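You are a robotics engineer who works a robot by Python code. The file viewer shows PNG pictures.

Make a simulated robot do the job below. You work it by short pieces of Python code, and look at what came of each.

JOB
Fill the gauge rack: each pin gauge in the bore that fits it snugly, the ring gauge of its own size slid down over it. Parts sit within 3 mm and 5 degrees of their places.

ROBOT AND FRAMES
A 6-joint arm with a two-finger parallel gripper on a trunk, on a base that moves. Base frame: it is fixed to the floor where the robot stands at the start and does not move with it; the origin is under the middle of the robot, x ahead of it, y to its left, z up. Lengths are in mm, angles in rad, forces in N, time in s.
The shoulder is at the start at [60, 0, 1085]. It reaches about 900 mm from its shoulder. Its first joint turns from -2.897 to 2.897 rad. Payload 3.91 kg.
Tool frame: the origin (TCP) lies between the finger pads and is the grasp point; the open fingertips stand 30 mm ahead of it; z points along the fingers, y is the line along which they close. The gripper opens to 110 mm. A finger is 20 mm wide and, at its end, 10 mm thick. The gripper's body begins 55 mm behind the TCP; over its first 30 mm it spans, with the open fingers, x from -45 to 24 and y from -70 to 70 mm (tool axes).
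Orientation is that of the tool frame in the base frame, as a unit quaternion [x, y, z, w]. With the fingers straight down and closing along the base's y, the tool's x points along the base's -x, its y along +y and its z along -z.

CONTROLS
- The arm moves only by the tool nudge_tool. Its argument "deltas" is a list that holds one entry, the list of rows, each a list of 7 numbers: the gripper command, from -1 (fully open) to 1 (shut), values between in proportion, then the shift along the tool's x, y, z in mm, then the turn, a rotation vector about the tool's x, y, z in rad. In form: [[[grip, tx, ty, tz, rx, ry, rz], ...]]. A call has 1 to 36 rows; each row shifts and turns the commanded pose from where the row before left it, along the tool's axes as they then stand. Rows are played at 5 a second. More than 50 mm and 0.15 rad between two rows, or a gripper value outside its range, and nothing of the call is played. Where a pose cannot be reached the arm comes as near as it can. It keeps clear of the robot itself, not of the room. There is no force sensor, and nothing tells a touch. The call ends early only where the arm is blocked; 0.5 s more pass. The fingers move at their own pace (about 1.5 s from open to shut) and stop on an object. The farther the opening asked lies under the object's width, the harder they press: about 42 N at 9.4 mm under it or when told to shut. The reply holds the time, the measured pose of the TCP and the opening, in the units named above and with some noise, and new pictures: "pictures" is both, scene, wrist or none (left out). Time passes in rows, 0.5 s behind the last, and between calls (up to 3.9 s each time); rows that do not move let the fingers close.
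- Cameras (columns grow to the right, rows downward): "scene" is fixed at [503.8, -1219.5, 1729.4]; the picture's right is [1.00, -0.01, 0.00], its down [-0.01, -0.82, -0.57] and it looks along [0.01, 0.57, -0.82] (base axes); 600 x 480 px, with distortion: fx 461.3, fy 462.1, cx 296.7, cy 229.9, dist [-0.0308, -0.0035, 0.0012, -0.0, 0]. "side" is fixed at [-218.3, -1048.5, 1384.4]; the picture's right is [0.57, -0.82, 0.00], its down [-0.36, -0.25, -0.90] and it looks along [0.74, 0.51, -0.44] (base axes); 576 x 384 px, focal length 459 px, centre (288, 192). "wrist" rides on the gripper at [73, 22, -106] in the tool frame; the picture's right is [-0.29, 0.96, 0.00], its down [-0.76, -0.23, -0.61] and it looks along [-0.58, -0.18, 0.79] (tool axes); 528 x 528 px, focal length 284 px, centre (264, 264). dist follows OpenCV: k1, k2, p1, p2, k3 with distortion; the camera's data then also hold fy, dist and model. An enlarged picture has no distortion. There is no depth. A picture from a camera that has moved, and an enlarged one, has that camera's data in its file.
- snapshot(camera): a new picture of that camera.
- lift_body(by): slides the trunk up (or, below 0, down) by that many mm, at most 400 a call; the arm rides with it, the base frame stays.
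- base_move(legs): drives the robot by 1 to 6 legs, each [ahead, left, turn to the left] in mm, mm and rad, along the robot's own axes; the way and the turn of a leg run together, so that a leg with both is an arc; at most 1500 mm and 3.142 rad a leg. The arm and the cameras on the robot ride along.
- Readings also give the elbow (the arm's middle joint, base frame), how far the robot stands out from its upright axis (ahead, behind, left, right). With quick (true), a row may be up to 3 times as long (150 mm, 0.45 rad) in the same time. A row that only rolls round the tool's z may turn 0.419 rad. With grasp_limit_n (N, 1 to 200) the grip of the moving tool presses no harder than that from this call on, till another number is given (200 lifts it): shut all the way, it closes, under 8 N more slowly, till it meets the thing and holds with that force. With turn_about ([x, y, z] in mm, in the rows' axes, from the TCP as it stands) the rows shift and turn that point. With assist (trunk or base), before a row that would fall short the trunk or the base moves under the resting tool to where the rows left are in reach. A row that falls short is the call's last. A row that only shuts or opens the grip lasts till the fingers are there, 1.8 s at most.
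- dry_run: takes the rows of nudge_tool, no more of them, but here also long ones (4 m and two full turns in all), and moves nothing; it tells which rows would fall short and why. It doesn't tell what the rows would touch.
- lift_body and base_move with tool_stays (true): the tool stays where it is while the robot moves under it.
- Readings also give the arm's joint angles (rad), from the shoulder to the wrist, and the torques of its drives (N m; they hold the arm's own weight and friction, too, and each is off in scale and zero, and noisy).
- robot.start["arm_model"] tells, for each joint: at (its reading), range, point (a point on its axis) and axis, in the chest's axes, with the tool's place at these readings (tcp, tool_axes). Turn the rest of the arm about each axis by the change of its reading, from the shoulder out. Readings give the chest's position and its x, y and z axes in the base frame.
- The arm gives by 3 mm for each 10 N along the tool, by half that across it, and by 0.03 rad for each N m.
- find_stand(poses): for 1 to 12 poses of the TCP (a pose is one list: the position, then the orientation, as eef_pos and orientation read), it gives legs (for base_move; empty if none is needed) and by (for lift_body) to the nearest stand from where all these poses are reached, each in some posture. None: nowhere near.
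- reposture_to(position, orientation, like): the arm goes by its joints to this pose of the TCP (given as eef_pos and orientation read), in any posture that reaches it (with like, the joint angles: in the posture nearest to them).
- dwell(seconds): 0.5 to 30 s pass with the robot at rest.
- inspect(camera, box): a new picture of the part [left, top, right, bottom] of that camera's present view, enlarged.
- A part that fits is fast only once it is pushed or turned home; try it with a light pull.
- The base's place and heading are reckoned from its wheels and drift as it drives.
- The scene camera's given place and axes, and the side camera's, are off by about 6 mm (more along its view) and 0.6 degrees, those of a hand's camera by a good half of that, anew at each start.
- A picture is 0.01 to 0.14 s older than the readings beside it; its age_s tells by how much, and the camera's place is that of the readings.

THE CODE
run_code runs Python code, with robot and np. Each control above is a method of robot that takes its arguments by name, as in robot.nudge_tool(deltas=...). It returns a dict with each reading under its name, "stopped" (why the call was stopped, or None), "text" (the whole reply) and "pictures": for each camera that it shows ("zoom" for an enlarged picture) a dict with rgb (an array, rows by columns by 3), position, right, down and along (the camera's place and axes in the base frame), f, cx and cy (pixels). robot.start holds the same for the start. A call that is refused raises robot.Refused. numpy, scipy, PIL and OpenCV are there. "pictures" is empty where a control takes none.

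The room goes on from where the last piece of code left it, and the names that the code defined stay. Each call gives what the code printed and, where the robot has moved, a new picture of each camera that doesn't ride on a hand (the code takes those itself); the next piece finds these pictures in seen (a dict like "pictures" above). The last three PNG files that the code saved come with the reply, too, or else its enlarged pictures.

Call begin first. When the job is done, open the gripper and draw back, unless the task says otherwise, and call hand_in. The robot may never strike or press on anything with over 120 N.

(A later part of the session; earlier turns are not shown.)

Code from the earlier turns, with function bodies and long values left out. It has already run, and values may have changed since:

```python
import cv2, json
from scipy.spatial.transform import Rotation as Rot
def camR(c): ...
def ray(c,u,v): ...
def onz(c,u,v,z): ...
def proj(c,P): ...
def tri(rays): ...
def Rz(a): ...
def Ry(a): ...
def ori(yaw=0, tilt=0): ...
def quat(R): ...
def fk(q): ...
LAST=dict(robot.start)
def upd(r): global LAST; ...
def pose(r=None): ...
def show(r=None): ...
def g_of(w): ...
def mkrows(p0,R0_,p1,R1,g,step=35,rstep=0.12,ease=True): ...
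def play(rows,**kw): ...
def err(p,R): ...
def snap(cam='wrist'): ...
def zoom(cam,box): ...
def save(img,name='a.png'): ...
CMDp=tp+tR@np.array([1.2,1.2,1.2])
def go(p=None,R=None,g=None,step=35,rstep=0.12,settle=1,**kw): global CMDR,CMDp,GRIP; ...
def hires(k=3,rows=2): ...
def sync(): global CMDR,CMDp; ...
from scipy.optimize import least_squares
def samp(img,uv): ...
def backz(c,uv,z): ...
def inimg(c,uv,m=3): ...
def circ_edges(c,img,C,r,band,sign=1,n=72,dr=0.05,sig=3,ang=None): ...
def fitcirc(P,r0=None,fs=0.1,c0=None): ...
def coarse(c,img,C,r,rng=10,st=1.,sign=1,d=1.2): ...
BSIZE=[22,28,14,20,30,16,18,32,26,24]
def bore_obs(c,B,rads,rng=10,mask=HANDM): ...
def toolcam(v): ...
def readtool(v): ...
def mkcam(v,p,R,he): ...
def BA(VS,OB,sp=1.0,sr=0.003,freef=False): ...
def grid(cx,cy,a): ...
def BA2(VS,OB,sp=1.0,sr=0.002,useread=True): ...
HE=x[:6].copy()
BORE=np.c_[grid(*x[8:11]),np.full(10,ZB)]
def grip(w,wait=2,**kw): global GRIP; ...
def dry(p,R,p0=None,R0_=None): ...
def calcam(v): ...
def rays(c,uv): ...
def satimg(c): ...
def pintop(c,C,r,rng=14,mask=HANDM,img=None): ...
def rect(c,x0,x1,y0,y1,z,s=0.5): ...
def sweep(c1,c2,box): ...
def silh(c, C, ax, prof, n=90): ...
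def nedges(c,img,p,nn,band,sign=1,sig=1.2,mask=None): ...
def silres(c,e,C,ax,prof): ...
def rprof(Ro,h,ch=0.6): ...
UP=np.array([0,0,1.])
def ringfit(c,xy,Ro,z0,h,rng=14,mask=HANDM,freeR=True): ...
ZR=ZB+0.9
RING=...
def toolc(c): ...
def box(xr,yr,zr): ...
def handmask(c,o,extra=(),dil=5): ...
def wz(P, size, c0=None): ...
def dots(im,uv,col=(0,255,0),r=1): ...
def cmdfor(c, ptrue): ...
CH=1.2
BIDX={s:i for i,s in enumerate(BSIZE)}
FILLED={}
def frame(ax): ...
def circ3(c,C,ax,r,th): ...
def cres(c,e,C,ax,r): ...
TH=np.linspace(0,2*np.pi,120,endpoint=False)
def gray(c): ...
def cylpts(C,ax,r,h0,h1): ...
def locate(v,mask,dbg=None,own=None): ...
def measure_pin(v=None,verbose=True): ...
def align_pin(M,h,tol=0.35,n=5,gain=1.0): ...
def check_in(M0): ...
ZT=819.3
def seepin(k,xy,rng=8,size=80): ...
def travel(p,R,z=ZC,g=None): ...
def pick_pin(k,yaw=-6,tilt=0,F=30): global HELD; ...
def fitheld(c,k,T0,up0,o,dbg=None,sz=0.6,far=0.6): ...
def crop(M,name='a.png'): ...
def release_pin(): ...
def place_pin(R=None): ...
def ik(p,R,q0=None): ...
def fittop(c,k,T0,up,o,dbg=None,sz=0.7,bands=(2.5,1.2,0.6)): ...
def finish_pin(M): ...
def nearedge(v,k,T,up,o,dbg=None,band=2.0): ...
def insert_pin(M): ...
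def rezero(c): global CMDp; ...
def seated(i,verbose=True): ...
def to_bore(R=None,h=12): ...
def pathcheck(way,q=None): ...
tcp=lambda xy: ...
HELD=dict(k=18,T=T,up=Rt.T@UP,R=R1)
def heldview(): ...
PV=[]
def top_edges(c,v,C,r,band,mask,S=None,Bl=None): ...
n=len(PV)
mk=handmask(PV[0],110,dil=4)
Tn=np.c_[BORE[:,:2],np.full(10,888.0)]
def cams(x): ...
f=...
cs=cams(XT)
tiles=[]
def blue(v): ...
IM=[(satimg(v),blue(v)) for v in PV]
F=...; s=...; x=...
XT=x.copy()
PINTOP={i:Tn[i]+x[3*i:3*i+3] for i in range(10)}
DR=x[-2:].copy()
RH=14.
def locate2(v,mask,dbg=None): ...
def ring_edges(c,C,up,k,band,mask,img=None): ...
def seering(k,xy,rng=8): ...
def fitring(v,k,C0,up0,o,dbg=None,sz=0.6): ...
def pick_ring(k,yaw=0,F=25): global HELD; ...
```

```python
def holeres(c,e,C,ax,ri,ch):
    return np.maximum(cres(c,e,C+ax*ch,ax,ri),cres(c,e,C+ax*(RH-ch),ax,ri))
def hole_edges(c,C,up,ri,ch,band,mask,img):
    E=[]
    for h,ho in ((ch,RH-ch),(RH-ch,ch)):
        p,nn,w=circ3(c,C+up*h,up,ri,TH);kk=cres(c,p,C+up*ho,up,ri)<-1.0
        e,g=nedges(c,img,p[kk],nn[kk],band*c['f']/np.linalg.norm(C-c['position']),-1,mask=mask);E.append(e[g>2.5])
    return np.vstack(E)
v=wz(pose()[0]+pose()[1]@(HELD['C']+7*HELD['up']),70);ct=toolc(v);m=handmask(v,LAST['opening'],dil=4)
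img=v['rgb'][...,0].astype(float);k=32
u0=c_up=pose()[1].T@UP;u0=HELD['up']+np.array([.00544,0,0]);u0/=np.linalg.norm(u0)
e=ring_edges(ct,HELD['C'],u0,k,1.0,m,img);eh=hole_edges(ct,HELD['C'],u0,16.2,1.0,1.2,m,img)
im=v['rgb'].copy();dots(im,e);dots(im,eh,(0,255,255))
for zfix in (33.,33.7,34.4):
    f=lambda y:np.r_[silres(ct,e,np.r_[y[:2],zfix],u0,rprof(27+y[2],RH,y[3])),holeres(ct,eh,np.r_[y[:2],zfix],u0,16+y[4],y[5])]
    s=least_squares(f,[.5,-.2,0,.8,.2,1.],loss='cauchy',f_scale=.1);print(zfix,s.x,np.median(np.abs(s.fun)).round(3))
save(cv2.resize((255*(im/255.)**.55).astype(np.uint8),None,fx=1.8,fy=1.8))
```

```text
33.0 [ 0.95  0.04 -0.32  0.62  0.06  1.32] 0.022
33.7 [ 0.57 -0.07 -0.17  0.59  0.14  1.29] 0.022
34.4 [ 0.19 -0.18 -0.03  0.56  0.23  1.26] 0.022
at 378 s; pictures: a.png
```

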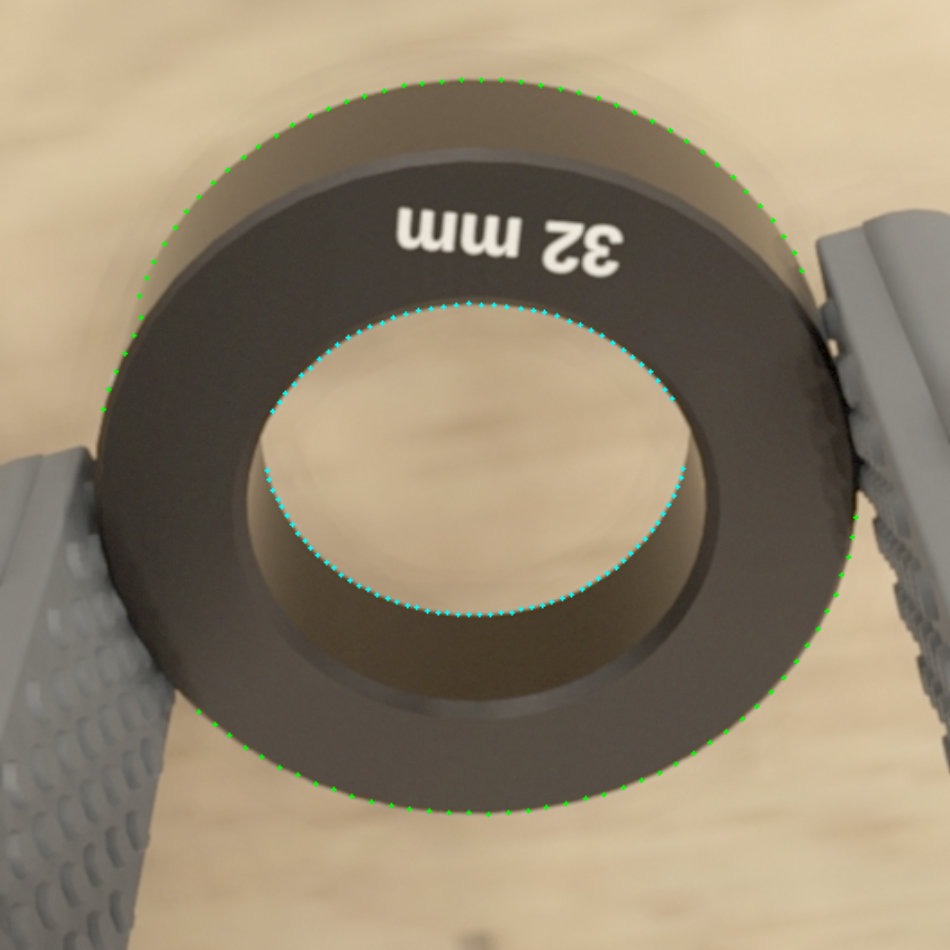

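```python
ZT=819.0
def fitring(v,k,C0,up0,o,dbg=None,sz=0.6,st=0.003,hole=True):
    ct=toolc(v);m=handmask(v,o,dil=4);img=v['rgb'][...,0].astype(float)
    a=np.cross([0,1.,0],up0);a/=np.linalg.norm(a);x=np.zeros(4)
    def par(x):
        u=up0+x[3]*a;return C0+x[:3],u/np.linalg.norm(u)
    for band in (2.0,1.0,.6):
        e=ring_edges(ct,*par(x),k,band,m,img)
        eh=hole_edges(ct,*par(x),k/2+.2,1.25,band,m,img) if hole else np.zeros((0,2))
        def f(x):
            y=np.r_[silres(ct,e,*par(x),rprof(k/2+11-.05,RH,.58)),holeres(ct,eh,*par(x),k/2+.21,1.26)]/.15;fs=max(1,band*1.5)
            return np.r_[np.sign(y)*fs*np.sqrt(np.log1p((y/fs)**2)),(x[:3]@up0)/sz*3,x[3]/st]
        s=least_squares(f,x,x_scale=[1,1,1,.02]);x=s.x
    if dbg is not None: dots(dbg,e);dots(dbg,eh)
    return (*par(x),(len(e),len(eh),round(float(np.median(np.abs(s.fun))),2)))
C2,u,info=fitring(v,32,HELD['C'],u0,LAST['opening']);print(C2,u*1000,u0*1000,info);HELD['C']=C2;HELD['up']=u
def measure_ring(onpin=False,verbose=True):
    v=hires();k=HELD['k'];o=LAST['opening'];dbg=v['rgb'].copy();i=BIDX[k];C,u=HELD['C'],HELD['up']
    ex=[cylpts(C,u,k/2+11.5,0,RH)]+([cylpts(C,u,k/2+1,0,45)] if onpin else [])
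    c=locate2(v,handmask(v,o,ex,dil=4),dbg);p,R=c['tool']
    # has the ring moved in the hand? its near outline tells
    ct=toolc(v);img=v['rgb'][...,0].astype(float);e=ring_edges(ct,C,u,k,1.5,handmask(v,o,ex[1:],dil=4),img);dots(dbg,e)
    res=silres(ct,e,C,u,rprof(k/2+11-.05,RH,.58)) if len(e) else np.zeros(1)
    d=p+R@C-(PINTOP[i]+[0,0,CH]);dots(dbg,circ3(c,PINTOP[i],UP,k/2,TH[::4])[0],(255,0,255))
    if verbose: print('ring-pin',d,'lean',(R@u)[:2]*1000,'outline',len(e),np.median(np.abs(res)).round(2),'tool-cmd',p-CMDp,c['info'],'T',LAST['joint torques'])
    return dict(c=c,d=d,dbg=dbg,off=p-CMDp,res=float(np.median(np.abs(res))),ne=len(e))
def to_pin(yaw,h=14):
    R=ori(yaw,0);i=BIDX[HELD['k']]
    travel(PINTOP[i]+[0,0,CH+h]-R@HELD['C'],R,z=955)
    return measure_ring()
M=to_pin(-6);save(M['dbg'])
```

```text
[ 0.22 -0.16 34.32] [  -3.97    0.14 -999.99] [  -5.5     0.14 -999.98] (93, 93, 0.16)
ring-pin [ 1.36  0.76 15.32] lean [-1.05 -3.01] outline 90 0.03 tool-cmd [1.19 0.66 1.32] ([(30, 11), (16, 26), (16, 26), (18, 26), (18, 26), (26, 26), (26, 26), (24, 27), (24, 27)], 0.18, [0.39, -0.49, 0.67]) T [0.12, -12.23, -0.15, -6.24, 0.02, -0.19, 0.05]
at 384 s; pictures: scene, side, a.png
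```

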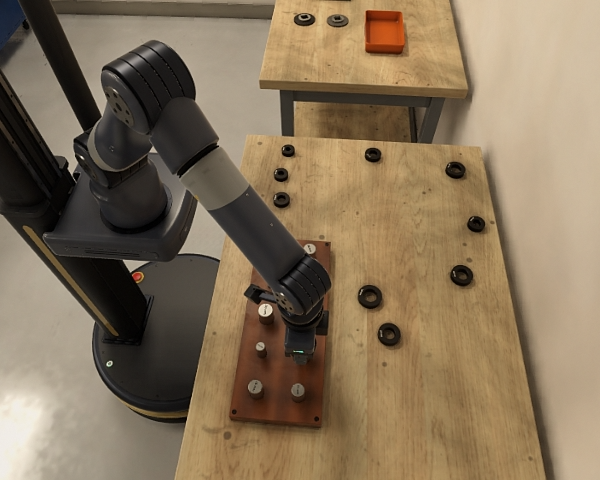

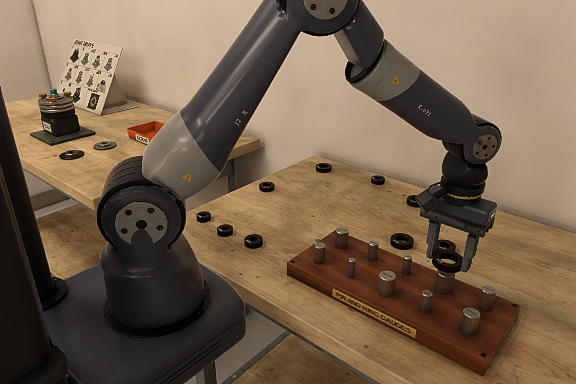

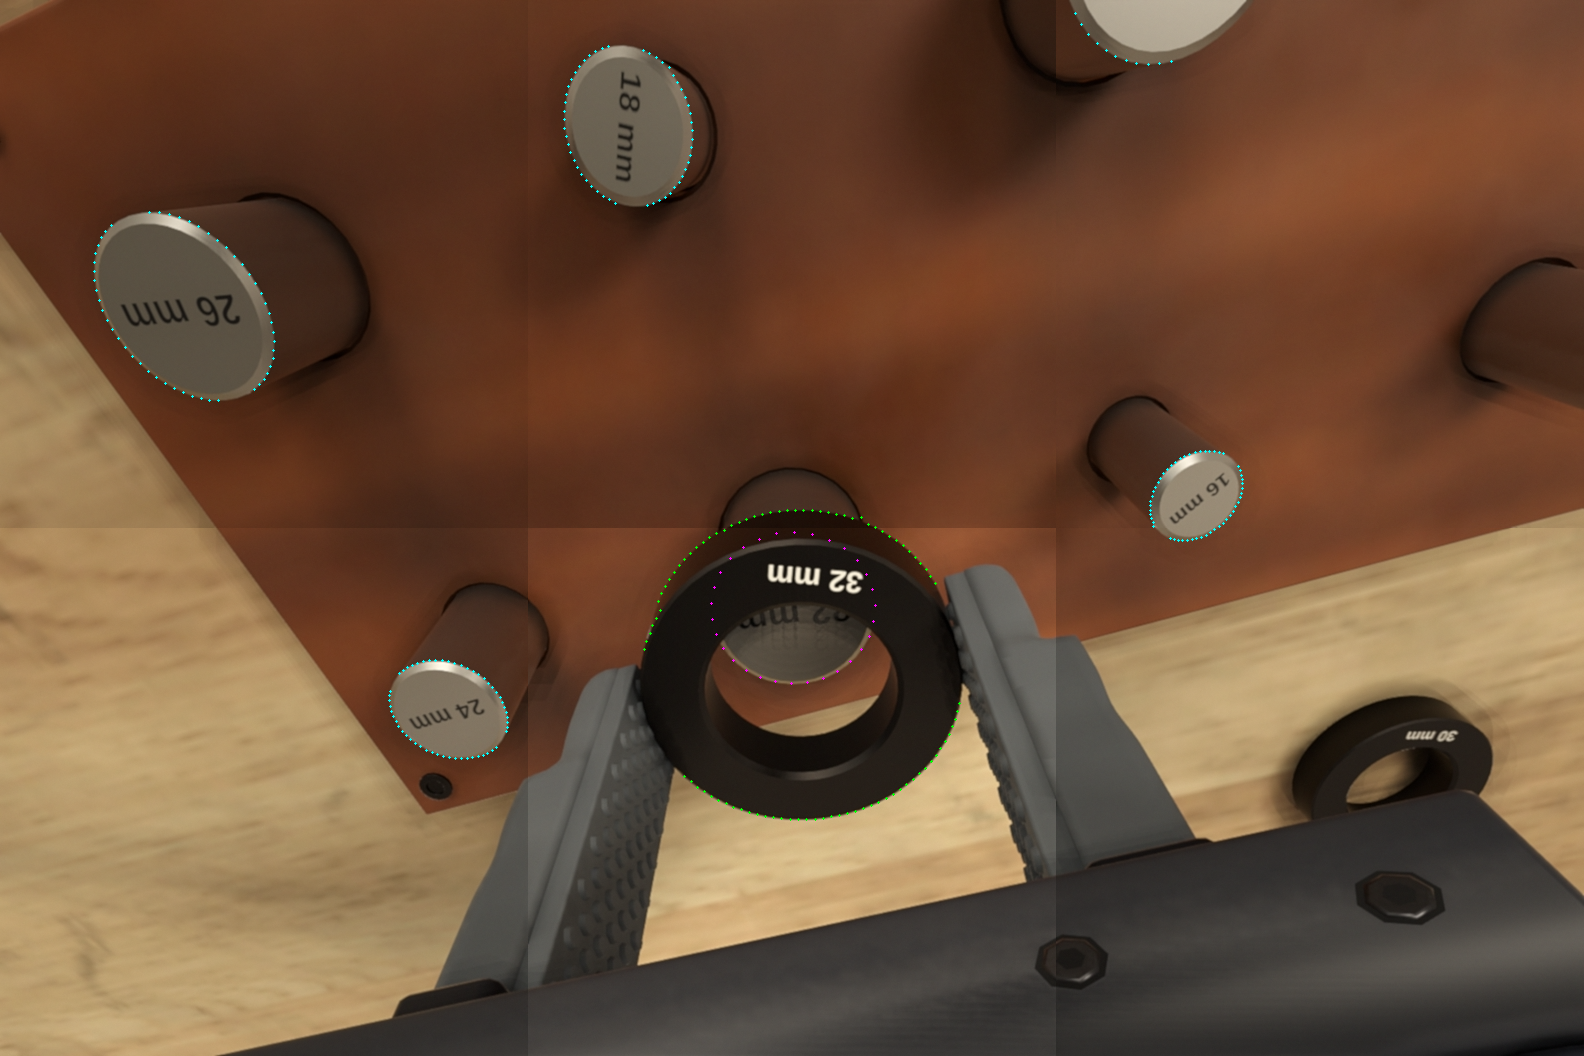

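```python
def crop2(M,name): save(cv2.resize(M['dbg'][420:900,540:1060],None,fx=1.3,fy=1.3,interpolation=cv2.INTER_CUBIC),name)
def align_ring(M,h=3.,tol=0.65,n=5):
    for it in range(n):
        d=M['d']-[0,0,h]
        if it>0 and np.hypot(*d[:2])<tol and abs(d[2])<1.5: break
        go(CMDp-d*(1 if it==0 else .8),step=8);M=measure_ring()
        assert M['res']<0.25 and M['c']['info'][1]<0.8
    return M
def slide_ring(M):
    h=M['d'][2];off0=M['off'][2];bot=ZR-PINTOP[BIDX[HELD['k']]][2]-CH
    for tgt in (-3.5,-10,-22,bot+2.5):
        go(CMDp+[0,0,tgt-h]-np.r_[M['d'][:2]*(0.5 if h<0 else 0),0],step=3);M=measure_ring(True);h=M['d'][2]
        if h>tgt+2.0 or M['res']>0.35:
            print('STALL');crop2(M,'stall.png');return None
    for i in range(4):
        go(CMDp+[0,0,-1.5],step=3);M=measure_ring(True);dh=M['d'][2]-h;h=M['d'][2]
        if (dh>-0.45 or M['off'][2]>off0+1.5) and h<bot+0.9: break
    print('floor expected',round(bot,2),'reached',round(h,2));crop2(M,'in.png')
    return M if h<bot+1.2 else None
M=align_ring(M);crop2(M,'al.png');assert np.hypot(*M['d'][:2])<1.1
N=slide_ring(M)
```

```text
ring-pin [-0.47 -0.18  2.41] lean [-1.08 -2.99] outline 89 0.03 tool-cmd [0.71 0.48 0.73] ([(30, 11), (16, 26), (16, 26), (18, 26), (18, 26), (26, 26), (26, 26), (24, 26), (24, 26)], 0.16, [0.76, -0.08, 0.46]) T [-0.33, -12.25, -0.18, -6.53, -0.07, -0.22, 0.13]
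ring-pin [ 0.16 -0.59 -2.41] lean [ 0.24 -6.63] outline 53 0.03 tool-cmd [ 1.39 -0.05  1.82] ([(30, 10), (16, 26), (16, 26), (18, 26), (18, 26), (26, 26), (26, 26), (24, 26), (24, 26)], 0.18, [0.66, -0.57, 0.14]) T [0.65, -11.77, -0.01, -5.69, -0.3, -0.48, 0.03]
ring-pin [ -0.27  -0.51 -11.37] lean [-1.91 -3.45] outline 51 0.03 tool-cmd [ 0.97 -0.15  0.45] ([(30, 10), (16, 26), (16, 26), (18, 26), (18, 26), (26, 26), (26, 14), (24, 25), (24, 26)], 0.18, [0.54, 0.48, 0.16]) T [0.29, -12.23, -0.21, -5.99, -0.26, -0.11, 0.08]
ring-pin [ -0.06   0.14 -22.6 ] lean [-3.76  0.04] outline 43 0.05 tool-cmd [ 0.98  0.36 -0.15] ([(30, 9), (16, 26), (16, 26), (18, 26), (18, 26), (26, 23), (24, 26)], 0.21, [0.5, -0.66, -0.78]) T [-0.3, -11.88, -0.04, -5.0, -0.13, 0.68, 0.15]
ring-pin [ -0.11  -0.02 -34.85] lean [-2.   -1.82] outline 49 0.09 tool-cmd [0.96 0.2  0.48] ([(30, 8), (16, 26), (16, 26), (18, 26), (18, 26), (26, 17), (24, 26)], 0.21, [0.1, -0.97, 0.31]) T [-0.38, -12.68, -0.12, -4.89, -0.17, 0.17, 0.14]
ring-pin [ -0.15  -0.2  -36.53] lean [-1.69 -2.68] outline 54 0.05 tool-cmd [ 0.93 -0.01  0.3 ] ([(16, 26), (16, 26), (18, 26), (18, 26), (26, 16), (24, 26)], 0.23, [0.08, -0.28, -0.2]) T [0.31, -12.24, 0.04, -5.63, -0.29, 0.02, 0.08]
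ring-pin [ -0.08  -0.03 -38.05] lean [-2.49  0.35] outline 56 0.05 tool-cmd [0.98 0.27 0.27] ([(16, 26), (16, 26), (18, 26), (18, 26), (26, 15), (24, 26)], 0.27, [0.39, -0.58, -0.06]) T [-0.29, -12.05, -0.08, -4.63, -0.13, 0.4, 0.14]
ring-pin [ -0.07  -0.01 -38.24] lean [-1.44  2.32] outline 54 0.05 tool-cmd [1.02 0.35 1.58] ([(16, 26), (16, 26), (18, 26), (18, 26), (26, 15), (24, 26)], 0.26, [0.34, -0.56, -0.09]) T [-0.42, -11.49, -0.2, -3.82, -0.01, 0.55, 0.14]
floor expected -37.98 reached -38.24
at 391 s; pictures: scene, side, al.png, in.png
```

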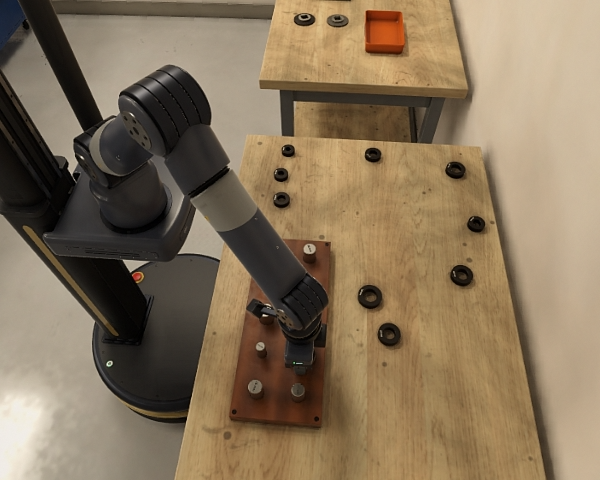

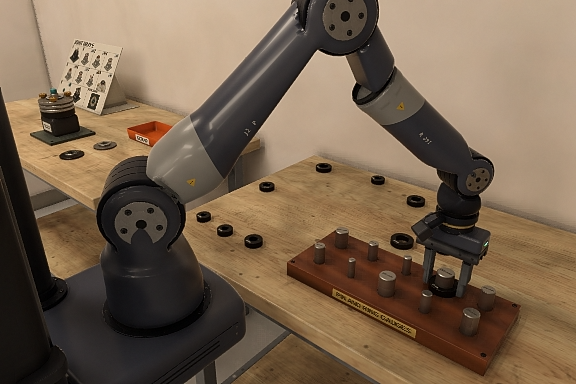

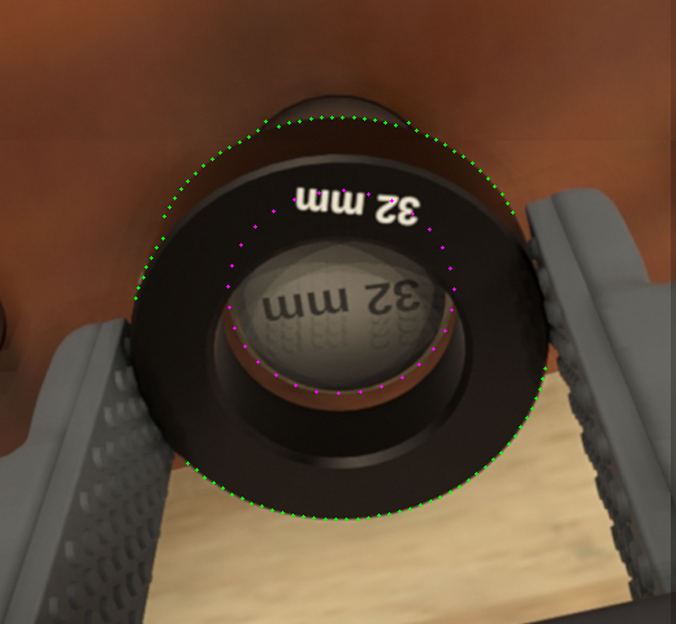

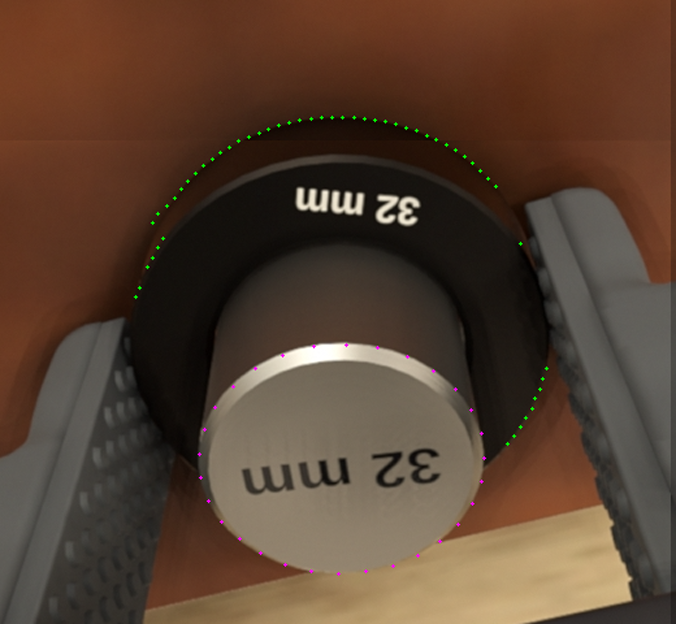

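```python
def release_ring():
    k=HELD['k'];i=BIDX[k];go(CMDp+[0,0,1.0]);o=grip(k+22+10,wait=2);assert o>k+22+6
    go(CMDp+[0,0,55],step=14);FILLED[i]='ring'
    v=hires();dbg=v['rgb'].copy();T=PINTOP[i].copy()
    m=handmask(v,LAST['opening'],dil=4);c0=calcam(v);m2=m.copy()
    cv2.fillConvexPoly(m2,cv2.convexHull(proj(c0,cylpts(T,UP,k/2+4,-1,2)).astype(np.float32)).astype(np.int32),1)
    c=locate2(v,m2,dbg);x=np.zeros(2)
    for b in (1.5,.7):
        e,e2=top_edges(c,v,T+np.r_[x,0],k/2,b,m,satimg(v),blue(v))
        x=least_squares(lambda x:cres(c,e,T+np.r_[x,0],UP,k/2+DR[0])/.15,x,loss='cauchy').x
    dots(dbg,e);sh=np.r_[x,0]
    if np.linalg.norm(x)<1.2: PINTOP[i]=T+sh
    C=np.r_[BORE[i][:2],ZR];dots(dbg,circ3(c,C+[0,0,RH-.6],UP,k/2+11,TH[::3])[0],(255,0,255))
    print('released',k,'pin shift',x,'from bore',PINTOP[i][:2]-BORE[i][:2],c['info']);rezero(c)
    save(cv2.resize(dbg,None,fx=.7,fy=.7,interpolation=cv2.INTER_AREA),'done.png')
release_ring()
```

```text
released 32 pin shift [-0.18 -0.1 ] from bore [-0.21  0.2 ] ([(30, 12), (16, 26), (16, 26), (18, 26), (18, 26), (26, 26), (26, 26), (24, 25), (24, 19)], 0.15, [0.48, -0.26, -0.62])
at 394 s; pictures: scene, side, done.png
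```

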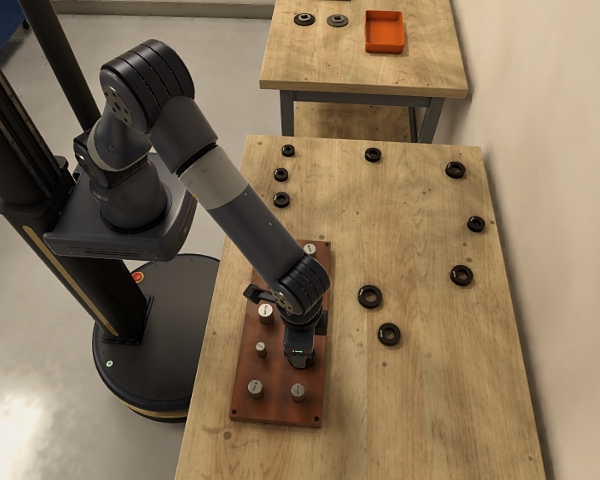

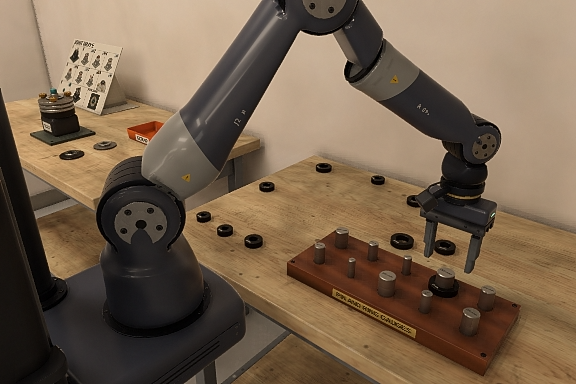

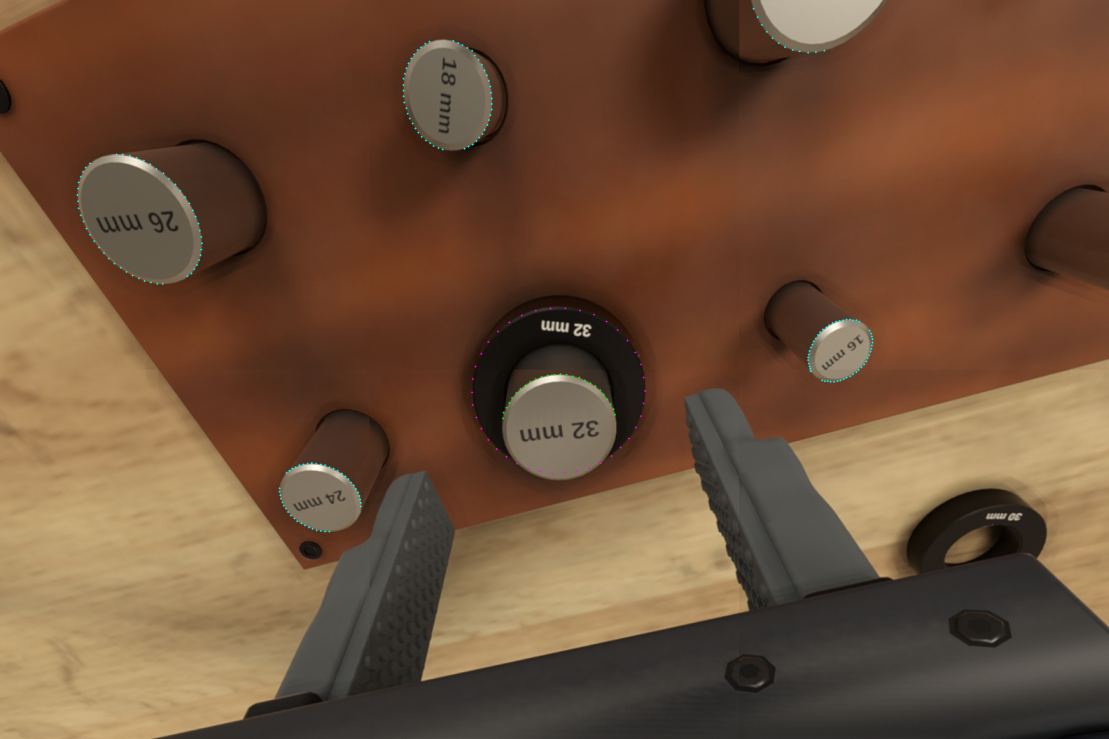

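```python
def place_ring(yaw):
    M=to_pin(yaw)
    assert M['res']<0.25 and M['c']['info'][1]<0.6 and len(M['c']['info'][0])>=3, save(M['dbg'],'fail.png')
    M=align_ring(M);crop2(M,'al.png');assert np.hypot(*M['d'][:2])<1.1
    N=slide_ring(M)
    if N: release_ring()
    return M,N
import builtins
def measure_ring(onpin=False,verbose=True):
    v=hires();k=HELD['k'];o=LAST['opening'];dbg=v['rgb'].copy();i=BIDX[k];C,u=HELD['C'],HELD['up']
    ex=[cylpts(C,u,k/2+11.5,0,RH)]+([cylpts(C,u,k/2+1,0,45)] if onpin else [])
    c=locate2(v,handmask(v,o,ex,dil=4),dbg);p,R=c['tool']
    ct=toolc(v);img=v['rgb'][...,0].astype(float);e=ring_edges(ct,C,u,k,1.5,handmask(v,o,ex[1:],dil=4),img);dots(dbg,e)
    res=silres(ct,e,C,u,rprof(k/2+11-.05,RH,.58)) if len(e) else np.zeros(1)
    d=p+R@C-(PINTOP[i]+[0,0,CH]);dots(dbg,circ3(c,PINTOP[i],UP,k/2,TH[::4])[0],(255,0,255))
    if verbose: print('ring-pin',d,'lean',((R@u)[:2]*1000).round(),'outl',len(e),np.median(np.abs(res)).round(2),'off',p-CMDp,sorted({a for a,b in c['info'][0]}),c['info'][1],'T',np.array(LAST['joint torques'])[[0,1,3,4,5]])
    return dict(c=c,d=d,dbg=dbg,off=p-CMDp,res=float(np.median(np.abs(res))),ne=len(e))
pick_ring(24,yaw=-20,F=25);M,N=place_ring(-25)
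```

```text
seen [ 692.69 -849.99  819.  ] (118, np.float64(-0.05), 0.03)
  seen [ 693.09 -850.34  819.  ] (118, np.float64(-0.15), 0.03) d [-0.82 -0.72 -0.35]
  seen [ 692.13 -849.92  819.  ] (117, np.float64(-0.05), 0.03) d [ 0.61 -0.42 -0.62]
opening 45.1
C [-0.74 -0.2  33.42] -> [-0.16 -0.18 33.82] tilt [-6.47  0.    0.02] (88, 87, 0.12)
ring-pin [ 1.26  1.08 13.64] lean [ 1. -5.] outl 87 0.03 off [ 1.15  1.05 -0.36] [26, 32] 0.12 T [ -0.12 -13.72  -6.59  -0.04  -0.09]
ring-pin [-1.11 -1.38  2.51] lean [ 3. -6.] outl 87 0.03 off [ 0.1  -0.36 -0.85] [26, 32] 0.14 T [ -0.13 -13.54  -6.67  -0.02  -0.27]
ring-pin [0.57 0.06 3.3 ] lean [ 3. -6.] outl 87 0.03 off [ 0.88 -0.02 -0.45] [26, 32] 0.14 T [ -0.21 -13.83  -6.71  -0.08  -0.16]
ring-pin [ 0.22  0.55 -3.56] lean [ 3. -5.] outl 59 0.03 off [ 0.53  0.5  -0.51] [26, 32] 0.16 T [ -0.39 -13.3   -6.81   0.07  -0.02]
ring-pin [ -0.1    0.36 -10.15] lean [ 1. -6.] outl 59 0.03 off [ 0.26  0.58 -0.65] [26, 32] 0.15 T [ -0.6  -14.07  -6.18  -0.08  -0.07]
ring-pin [ -0.28  -0.56 -22.09] lean [ 1. -5.] outl 54 0.03 off [ 0.03 -0.14 -0.74] [26, 32] 0.21 T [  0.35 -13.54  -6.8   -0.06  -0.07]
ring-pin [  0.21   0.26 -35.39] lean [ 0. -4.] outl 47 0.05 off [ 0.37  0.43 -0.46] [26, 32] 0.2 T [ -0.12 -13.49  -5.59   0.25   0.14]
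ring-pin [  0.06   0.27 -36.58] lean [ 2. -5.] outl 51 0.05 off [ 0.26  0.4  -0.16] [26, 32] 0.22 T [ -0.3  -13.52  -5.32   0.17   0.21]
ring-pin [  0.06   0.21 -38.06] lean [ 0. -4.] outl 51 0.05 off [ 0.2   0.4  -0.14] [26, 32] 0.22 T [ -0.23 -13.15  -5.36   0.04   0.54]
ring-pin [  0.05   0.2  -38.4 ] lean [ 1. -4.] outl 53 0.05 off [0.22 0.38 1.02] [26, 32] 0.23 T [  0.62 -12.18  -5.5   -0.2   -0.02]
floor expected -38.17 reached -38.4
released 24 pin shift [-0.12  0.16] from bore [-0.1   0.41] ([(32, 26), (32, 21), (26, 26), (26, 26)], 0.16, [0.63, -0.15, 1.06])
at 419 s; pictures: scene, side, al.png, in.png, done.png
```

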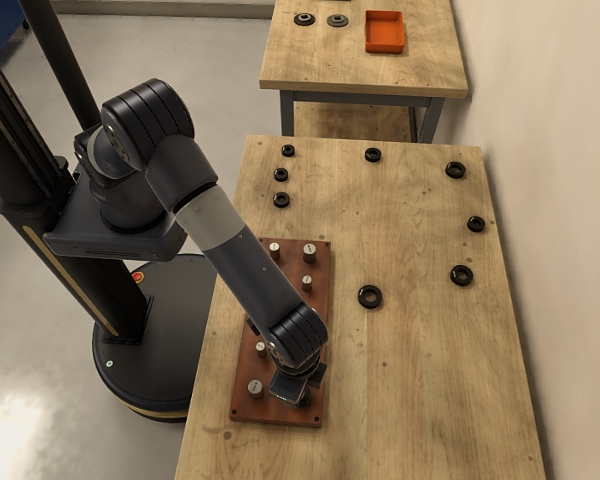

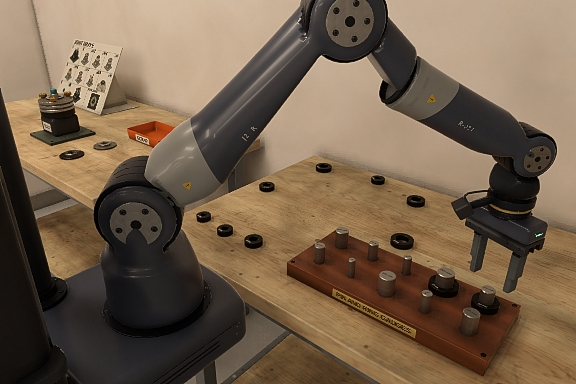

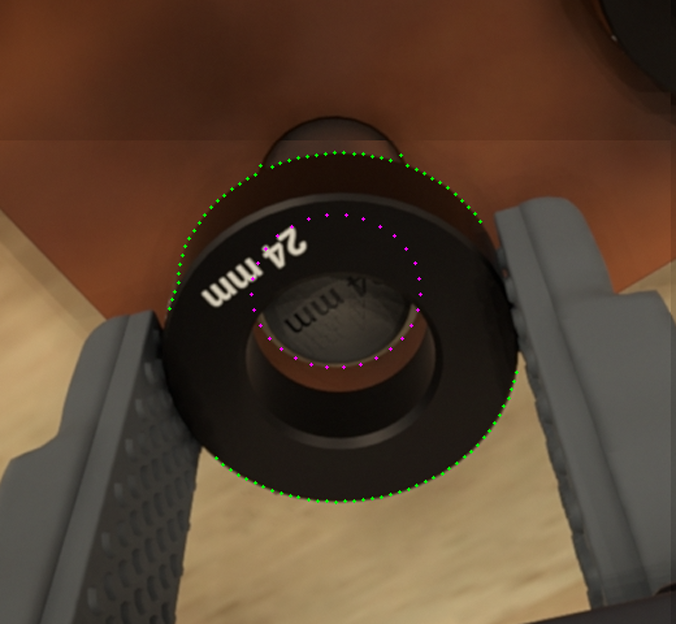

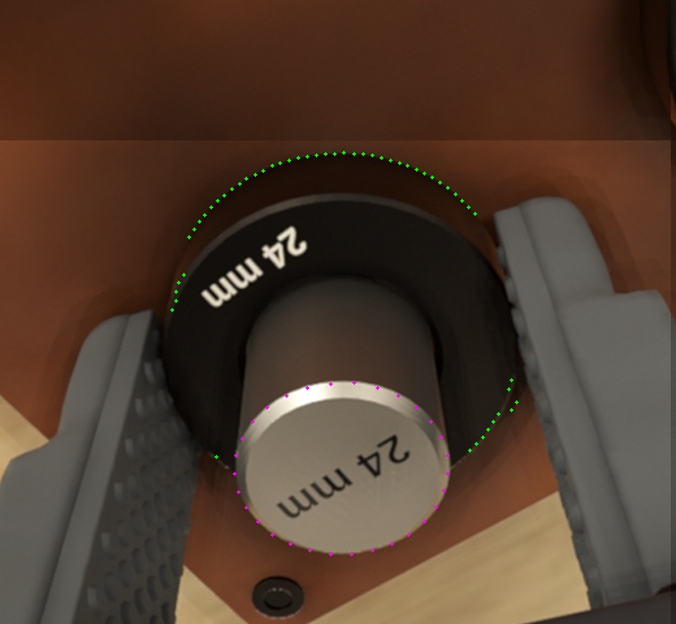

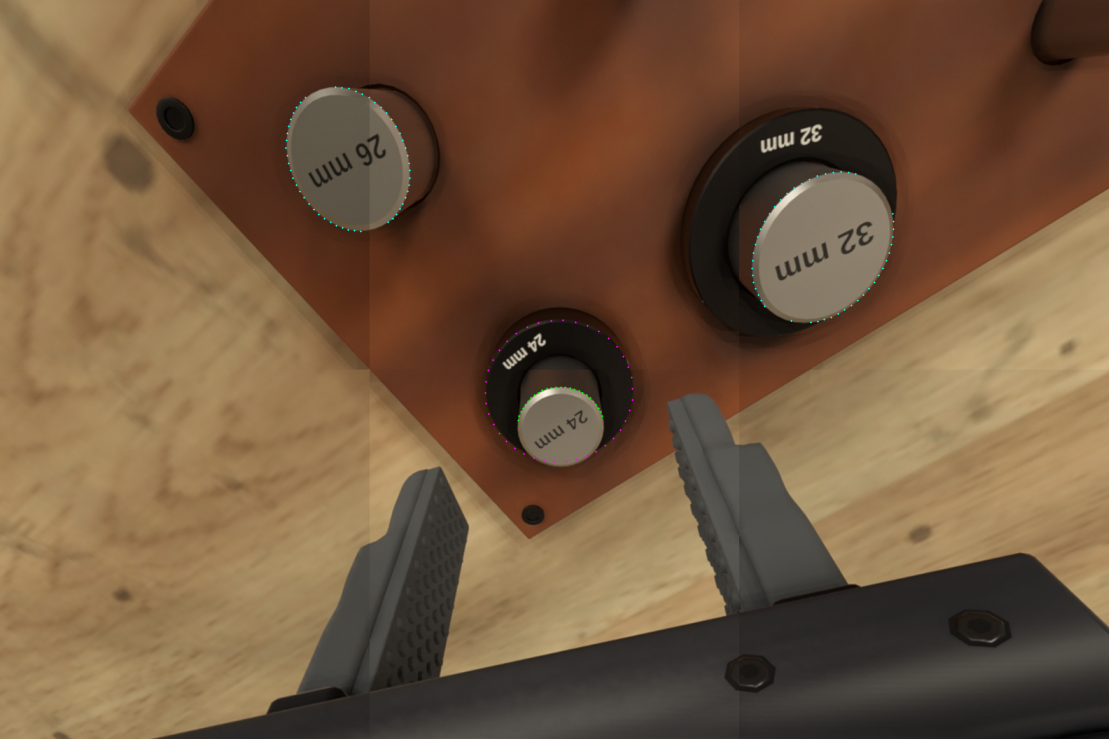

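```python
pick_ring(30,yaw=-20,F=28);M,N=place_ring(-45)
```

```text
seen [ 662.74 -762.56  819.  ] (120, np.float64(-0.09), 0.02)
  seen [ 662.98 -762.5   819.  ] (117, np.float64(-0.12), 0.03) d [-0.23  0.45 -1.79]
  seen [ 662.24 -762.49  819.  ] (115, np.float64(-0.3), 0.04) d [-0.58  0.77 -0.12]
opening 51.1
C [ 0.8  -0.2  32.92] -> [ 0.27 -0.18 33.52] tilt [-5.77  0.    0.01] (90, 92, 0.11)
ring-pin [-0.94  0.81 12.76] lean [-2. -5.] outl 89 0.08 off [-1.1   0.82 -1.24] [14, 20] 0.2 T [-0.02 -9.48 -5.02 -0.05 -0.24]
ring-pin [0.63 0.11 3.96] lean [-2. -6.] outl 89 0.07 off [-0.47  0.9  -0.28] [14, 20] 0.22 T [-0.04 -9.57 -4.89  0.1  -0.23]
ring-pin [ 0.4   0.01 -2.53] lean [-1. -6.] outl 58 0.03 off [-0.66  0.8   0.69] [14, 20] 0.21 T [-0.68 -9.11 -4.48  0.14 -0.17]
ring-pin [  0.83  -0.15 -10.63] lean [ 0. -7.] outl 57 0.04 off [0.01 0.59 0.06] [14, 20] 0.19 T [-0.4  -9.48 -5.52  0.11 -0.72]
ring-pin [  0.19  -0.27 -21.49] lean [-2. -7.] outl 57 0.04 off [-0.28  0.39  0.58] [14, 20] 0.29 T [-0.2  -9.84 -4.87 -0.18 -0.48]
ring-pin [  0.42  -0.3  -35.8 ] lean [-2. -6.] outl 48 0.05 off [0.04 0.26 0.24] [14, 20] 0.3 T [ -0.15 -10.36  -4.55  -0.01  -0.35]
ring-pin [  0.52  -0.27 -36.63] lean [-2. -6.] outl 50 0.05 off [0.15 0.32 0.91] [14, 20] 0.32 T [ -0.21 -10.04  -5.06  -0.05  -0.68]
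ring-pin [  0.37  -0.32 -38.18] lean [-3. -6.] outl 52 0.05 off [-0.03  0.27  0.87] [14, 20] 0.28 T [ -0.35 -10.13  -4.97  -0.15  -0.28]
ring-pin [  0.28  -0.37 -38.31] lean [-3. -4.] outl 52 0.05 off [-0.14  0.26  2.23] [14, 20] 0.27 T [ 0.46 -9.47 -3.56 -0.23 -0.11]
floor expected -37.97 reached -38.31
released 30 pin shift [0.1  0.07] from bore [ 0.06 -0.26] ([(14, 26), (14, 26), (20, 26), (20, 26)], 0.17, [-0.8, -0.42, -0.54])
at 444 s; pictures: scene, side, al.png, in.png, done.png
```

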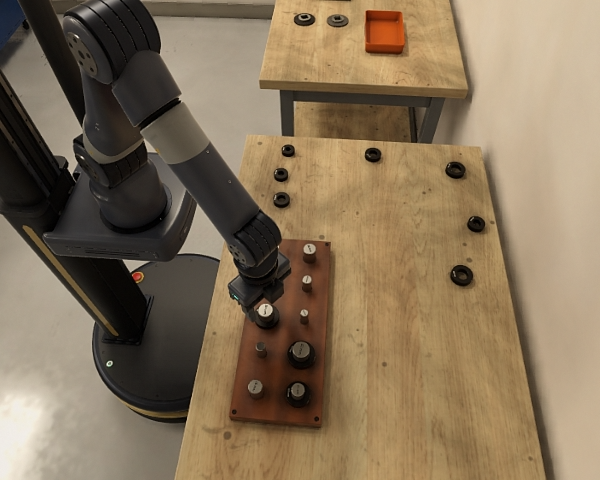

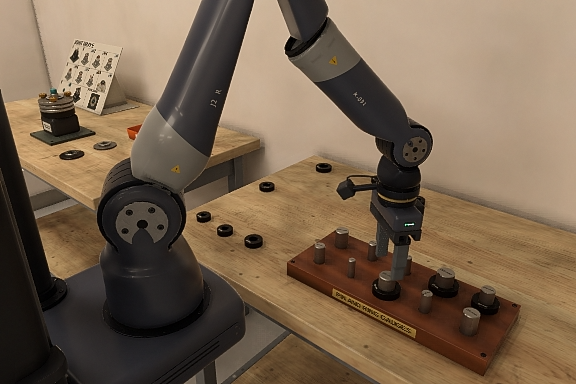

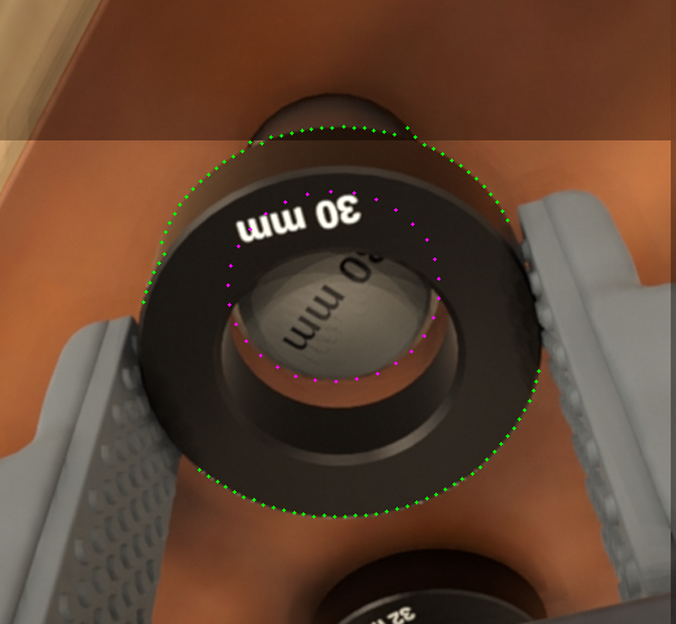

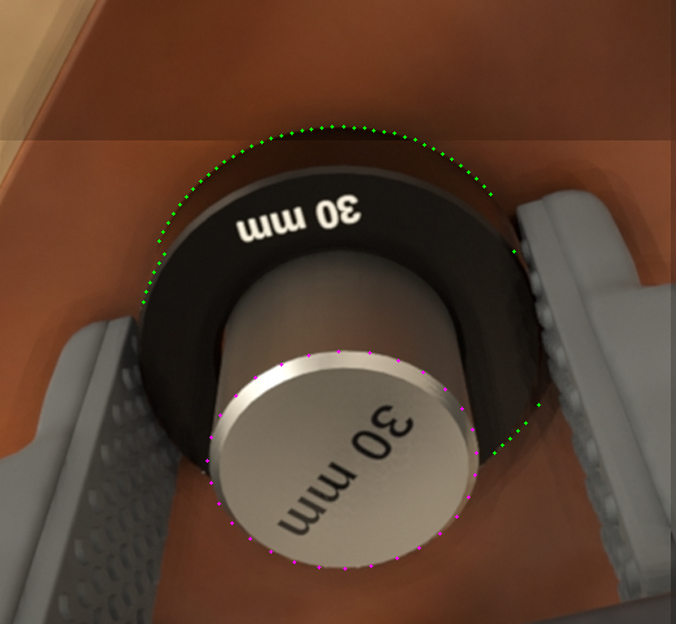

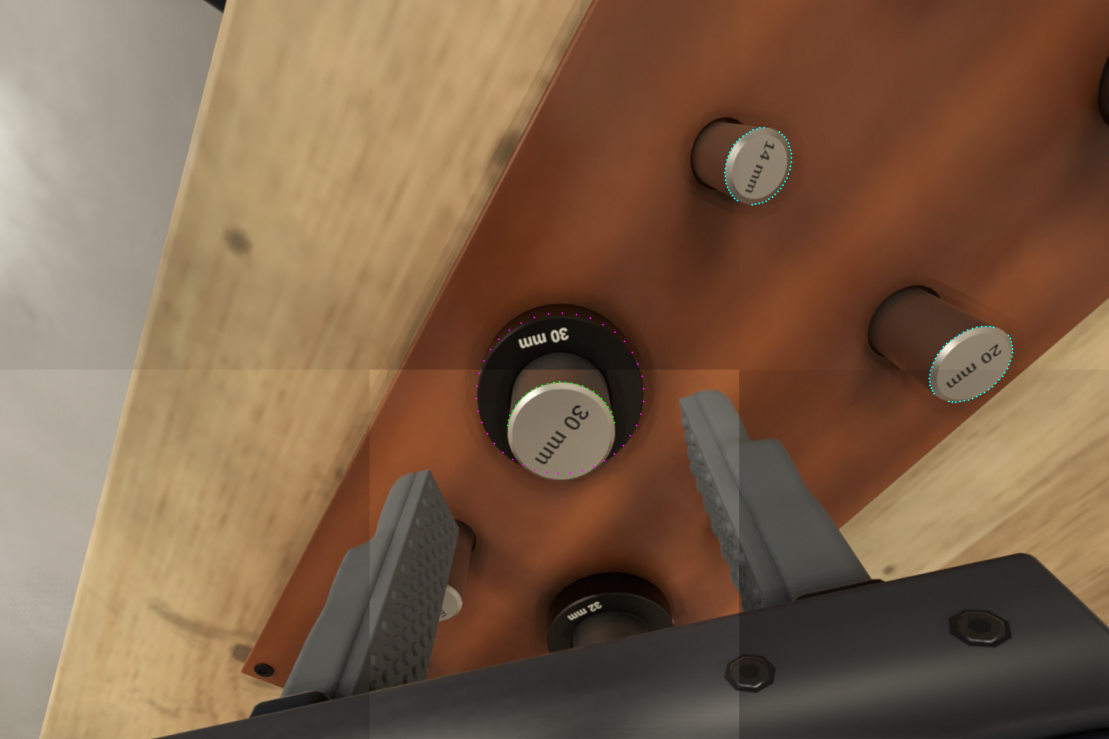

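```python
pick_ring(20,yaw=5,F=24);M,N=place_ring(-6)
```

```text
seen [ 469.98 -485.25  819.  ] (117, np.float64(0.04), 0.04)
  seen [ 469.09 -485.82  819.  ] (116, np.float64(0.03), 0.04) d [ 1.71  1.48 -2.19]
  seen [ 469.65 -485.31  819.  ] (117, np.float64(0.06), 0.04) d [ 0.3  -0.16 -0.93]
opening 40.7
C [-0.29 -0.2  33.73] -> [ 0.71 -0.23 33.46] tilt [-5.82 -0.    0.02] (85, 83, 0.14)
ring-pin [ 0.41  0.95 17.01] lean [6. 3.] outl 83 0.02 off [0.41 0.97 3.01] [14, 16, 22, 28, 30, 32] 0.19 T [  0.09 -10.08  -5.32  -0.03  -0.19]
ring-pin [ 0.33 -0.9   1.98] lean [6. 3.] outl 83 0.02 off [0.75 0.05 1.98] [14, 16, 28, 30, 32] 0.21 T [ -0.06 -10.03  -5.74  -0.05  -0.02]
ring-pin [ 0.24 -0.94  2.18] lean [6. 3.] outl 83 0.02 off [ 0.92 -0.71  1.37] [14, 16, 28, 30, 32] 0.2 T [  0.1  -10.81  -5.19  -0.01  -0.17]
ring-pin [-0.64  0.54  2.36] lean [6. 3.] outl 83 0.03 off [0.23 0.02 0.89] [14, 16, 22, 28, 30, 32] 0.2 T [ -0.42 -10.54  -5.13  -0.03  -0.21]
ring-pin [-0.42 -0.06  3.14] lean [7. 3.] outl 83 0.02 off [-0.01 -0.16  1.16] [14, 16, 22, 28, 30, 32] 0.2 T [ -0.34 -10.57  -5.25  -0.07  -0.25]
ring-pin [-0.28 -0.51 -3.96] lean [5. 3.] outl 57 0.04 off [ 0.03 -0.61  0.7 ] [14, 16, 28, 30, 32] 0.22 T [-0.32 -9.97 -5.01 -0.26 -0.23]
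ring-pin [ -0.08   0.28 -10.23] lean [7. 3.] outl 53 0.04 off [ 0.17 -0.06  0.48] [14, 16, 28, 30, 32] 0.19 T [ -0.13 -10.15  -4.92   0.01  -0.1 ]
ring-pin [  0.03   0.02 -22.11] lean [5. 4.] outl 48 0.04 off [ 0.19 -0.17  0.36] [14, 16, 28, 30] 0.2 T [ -0.13 -10.44  -5.15  -0.02  -0.19]
ring-pin [ -0.06   0.36 -35.  ] lean [7. 4.] outl 55 0.08 off [0.16 0.21 0.65] [14, 16, 28, 30] 0.23 T [  0.03 -11.12  -4.4    0.06  -0.12]
ring-pin [ -0.3    0.31 -36.95] lean [6. 3.] outl 57 0.05 off [-0.09  0.11  0.21] [14, 16, 28, 30] 0.19 T [ -0.03 -10.72  -4.44   0.01  -0.09]
ring-pin [ -0.1    0.34 -38.03] lean [7. 3.] outl 56 0.04 off [0.14 0.13 0.62] [14, 16, 28, 30] 0.19 T [ -0.06 -10.98  -4.53   0.04  -0.25]
ring-pin [  0.19   0.21 -38.32] lean [6. 3.] outl 56 0.04 off [0.4  0.01 1.83] [14, 16, 28, 30] 0.21 T [  0.35 -10.24  -3.83  -0.03  -0.07]
floor expected -37.79 reached -38.32
released 20 pin shift [0.08 0.33] from bore [0.18 0.05] ([(22, 11), (28, 26), (28, 26), (14, 27), (14, 27), (30, 26), (30, 26), (16, 27), (16, 27), (32, 26)], 0.18, [0.63, -1.08, 0.13])
at 472 s; pictures: scene, side, al.png, in.png, done.png
```

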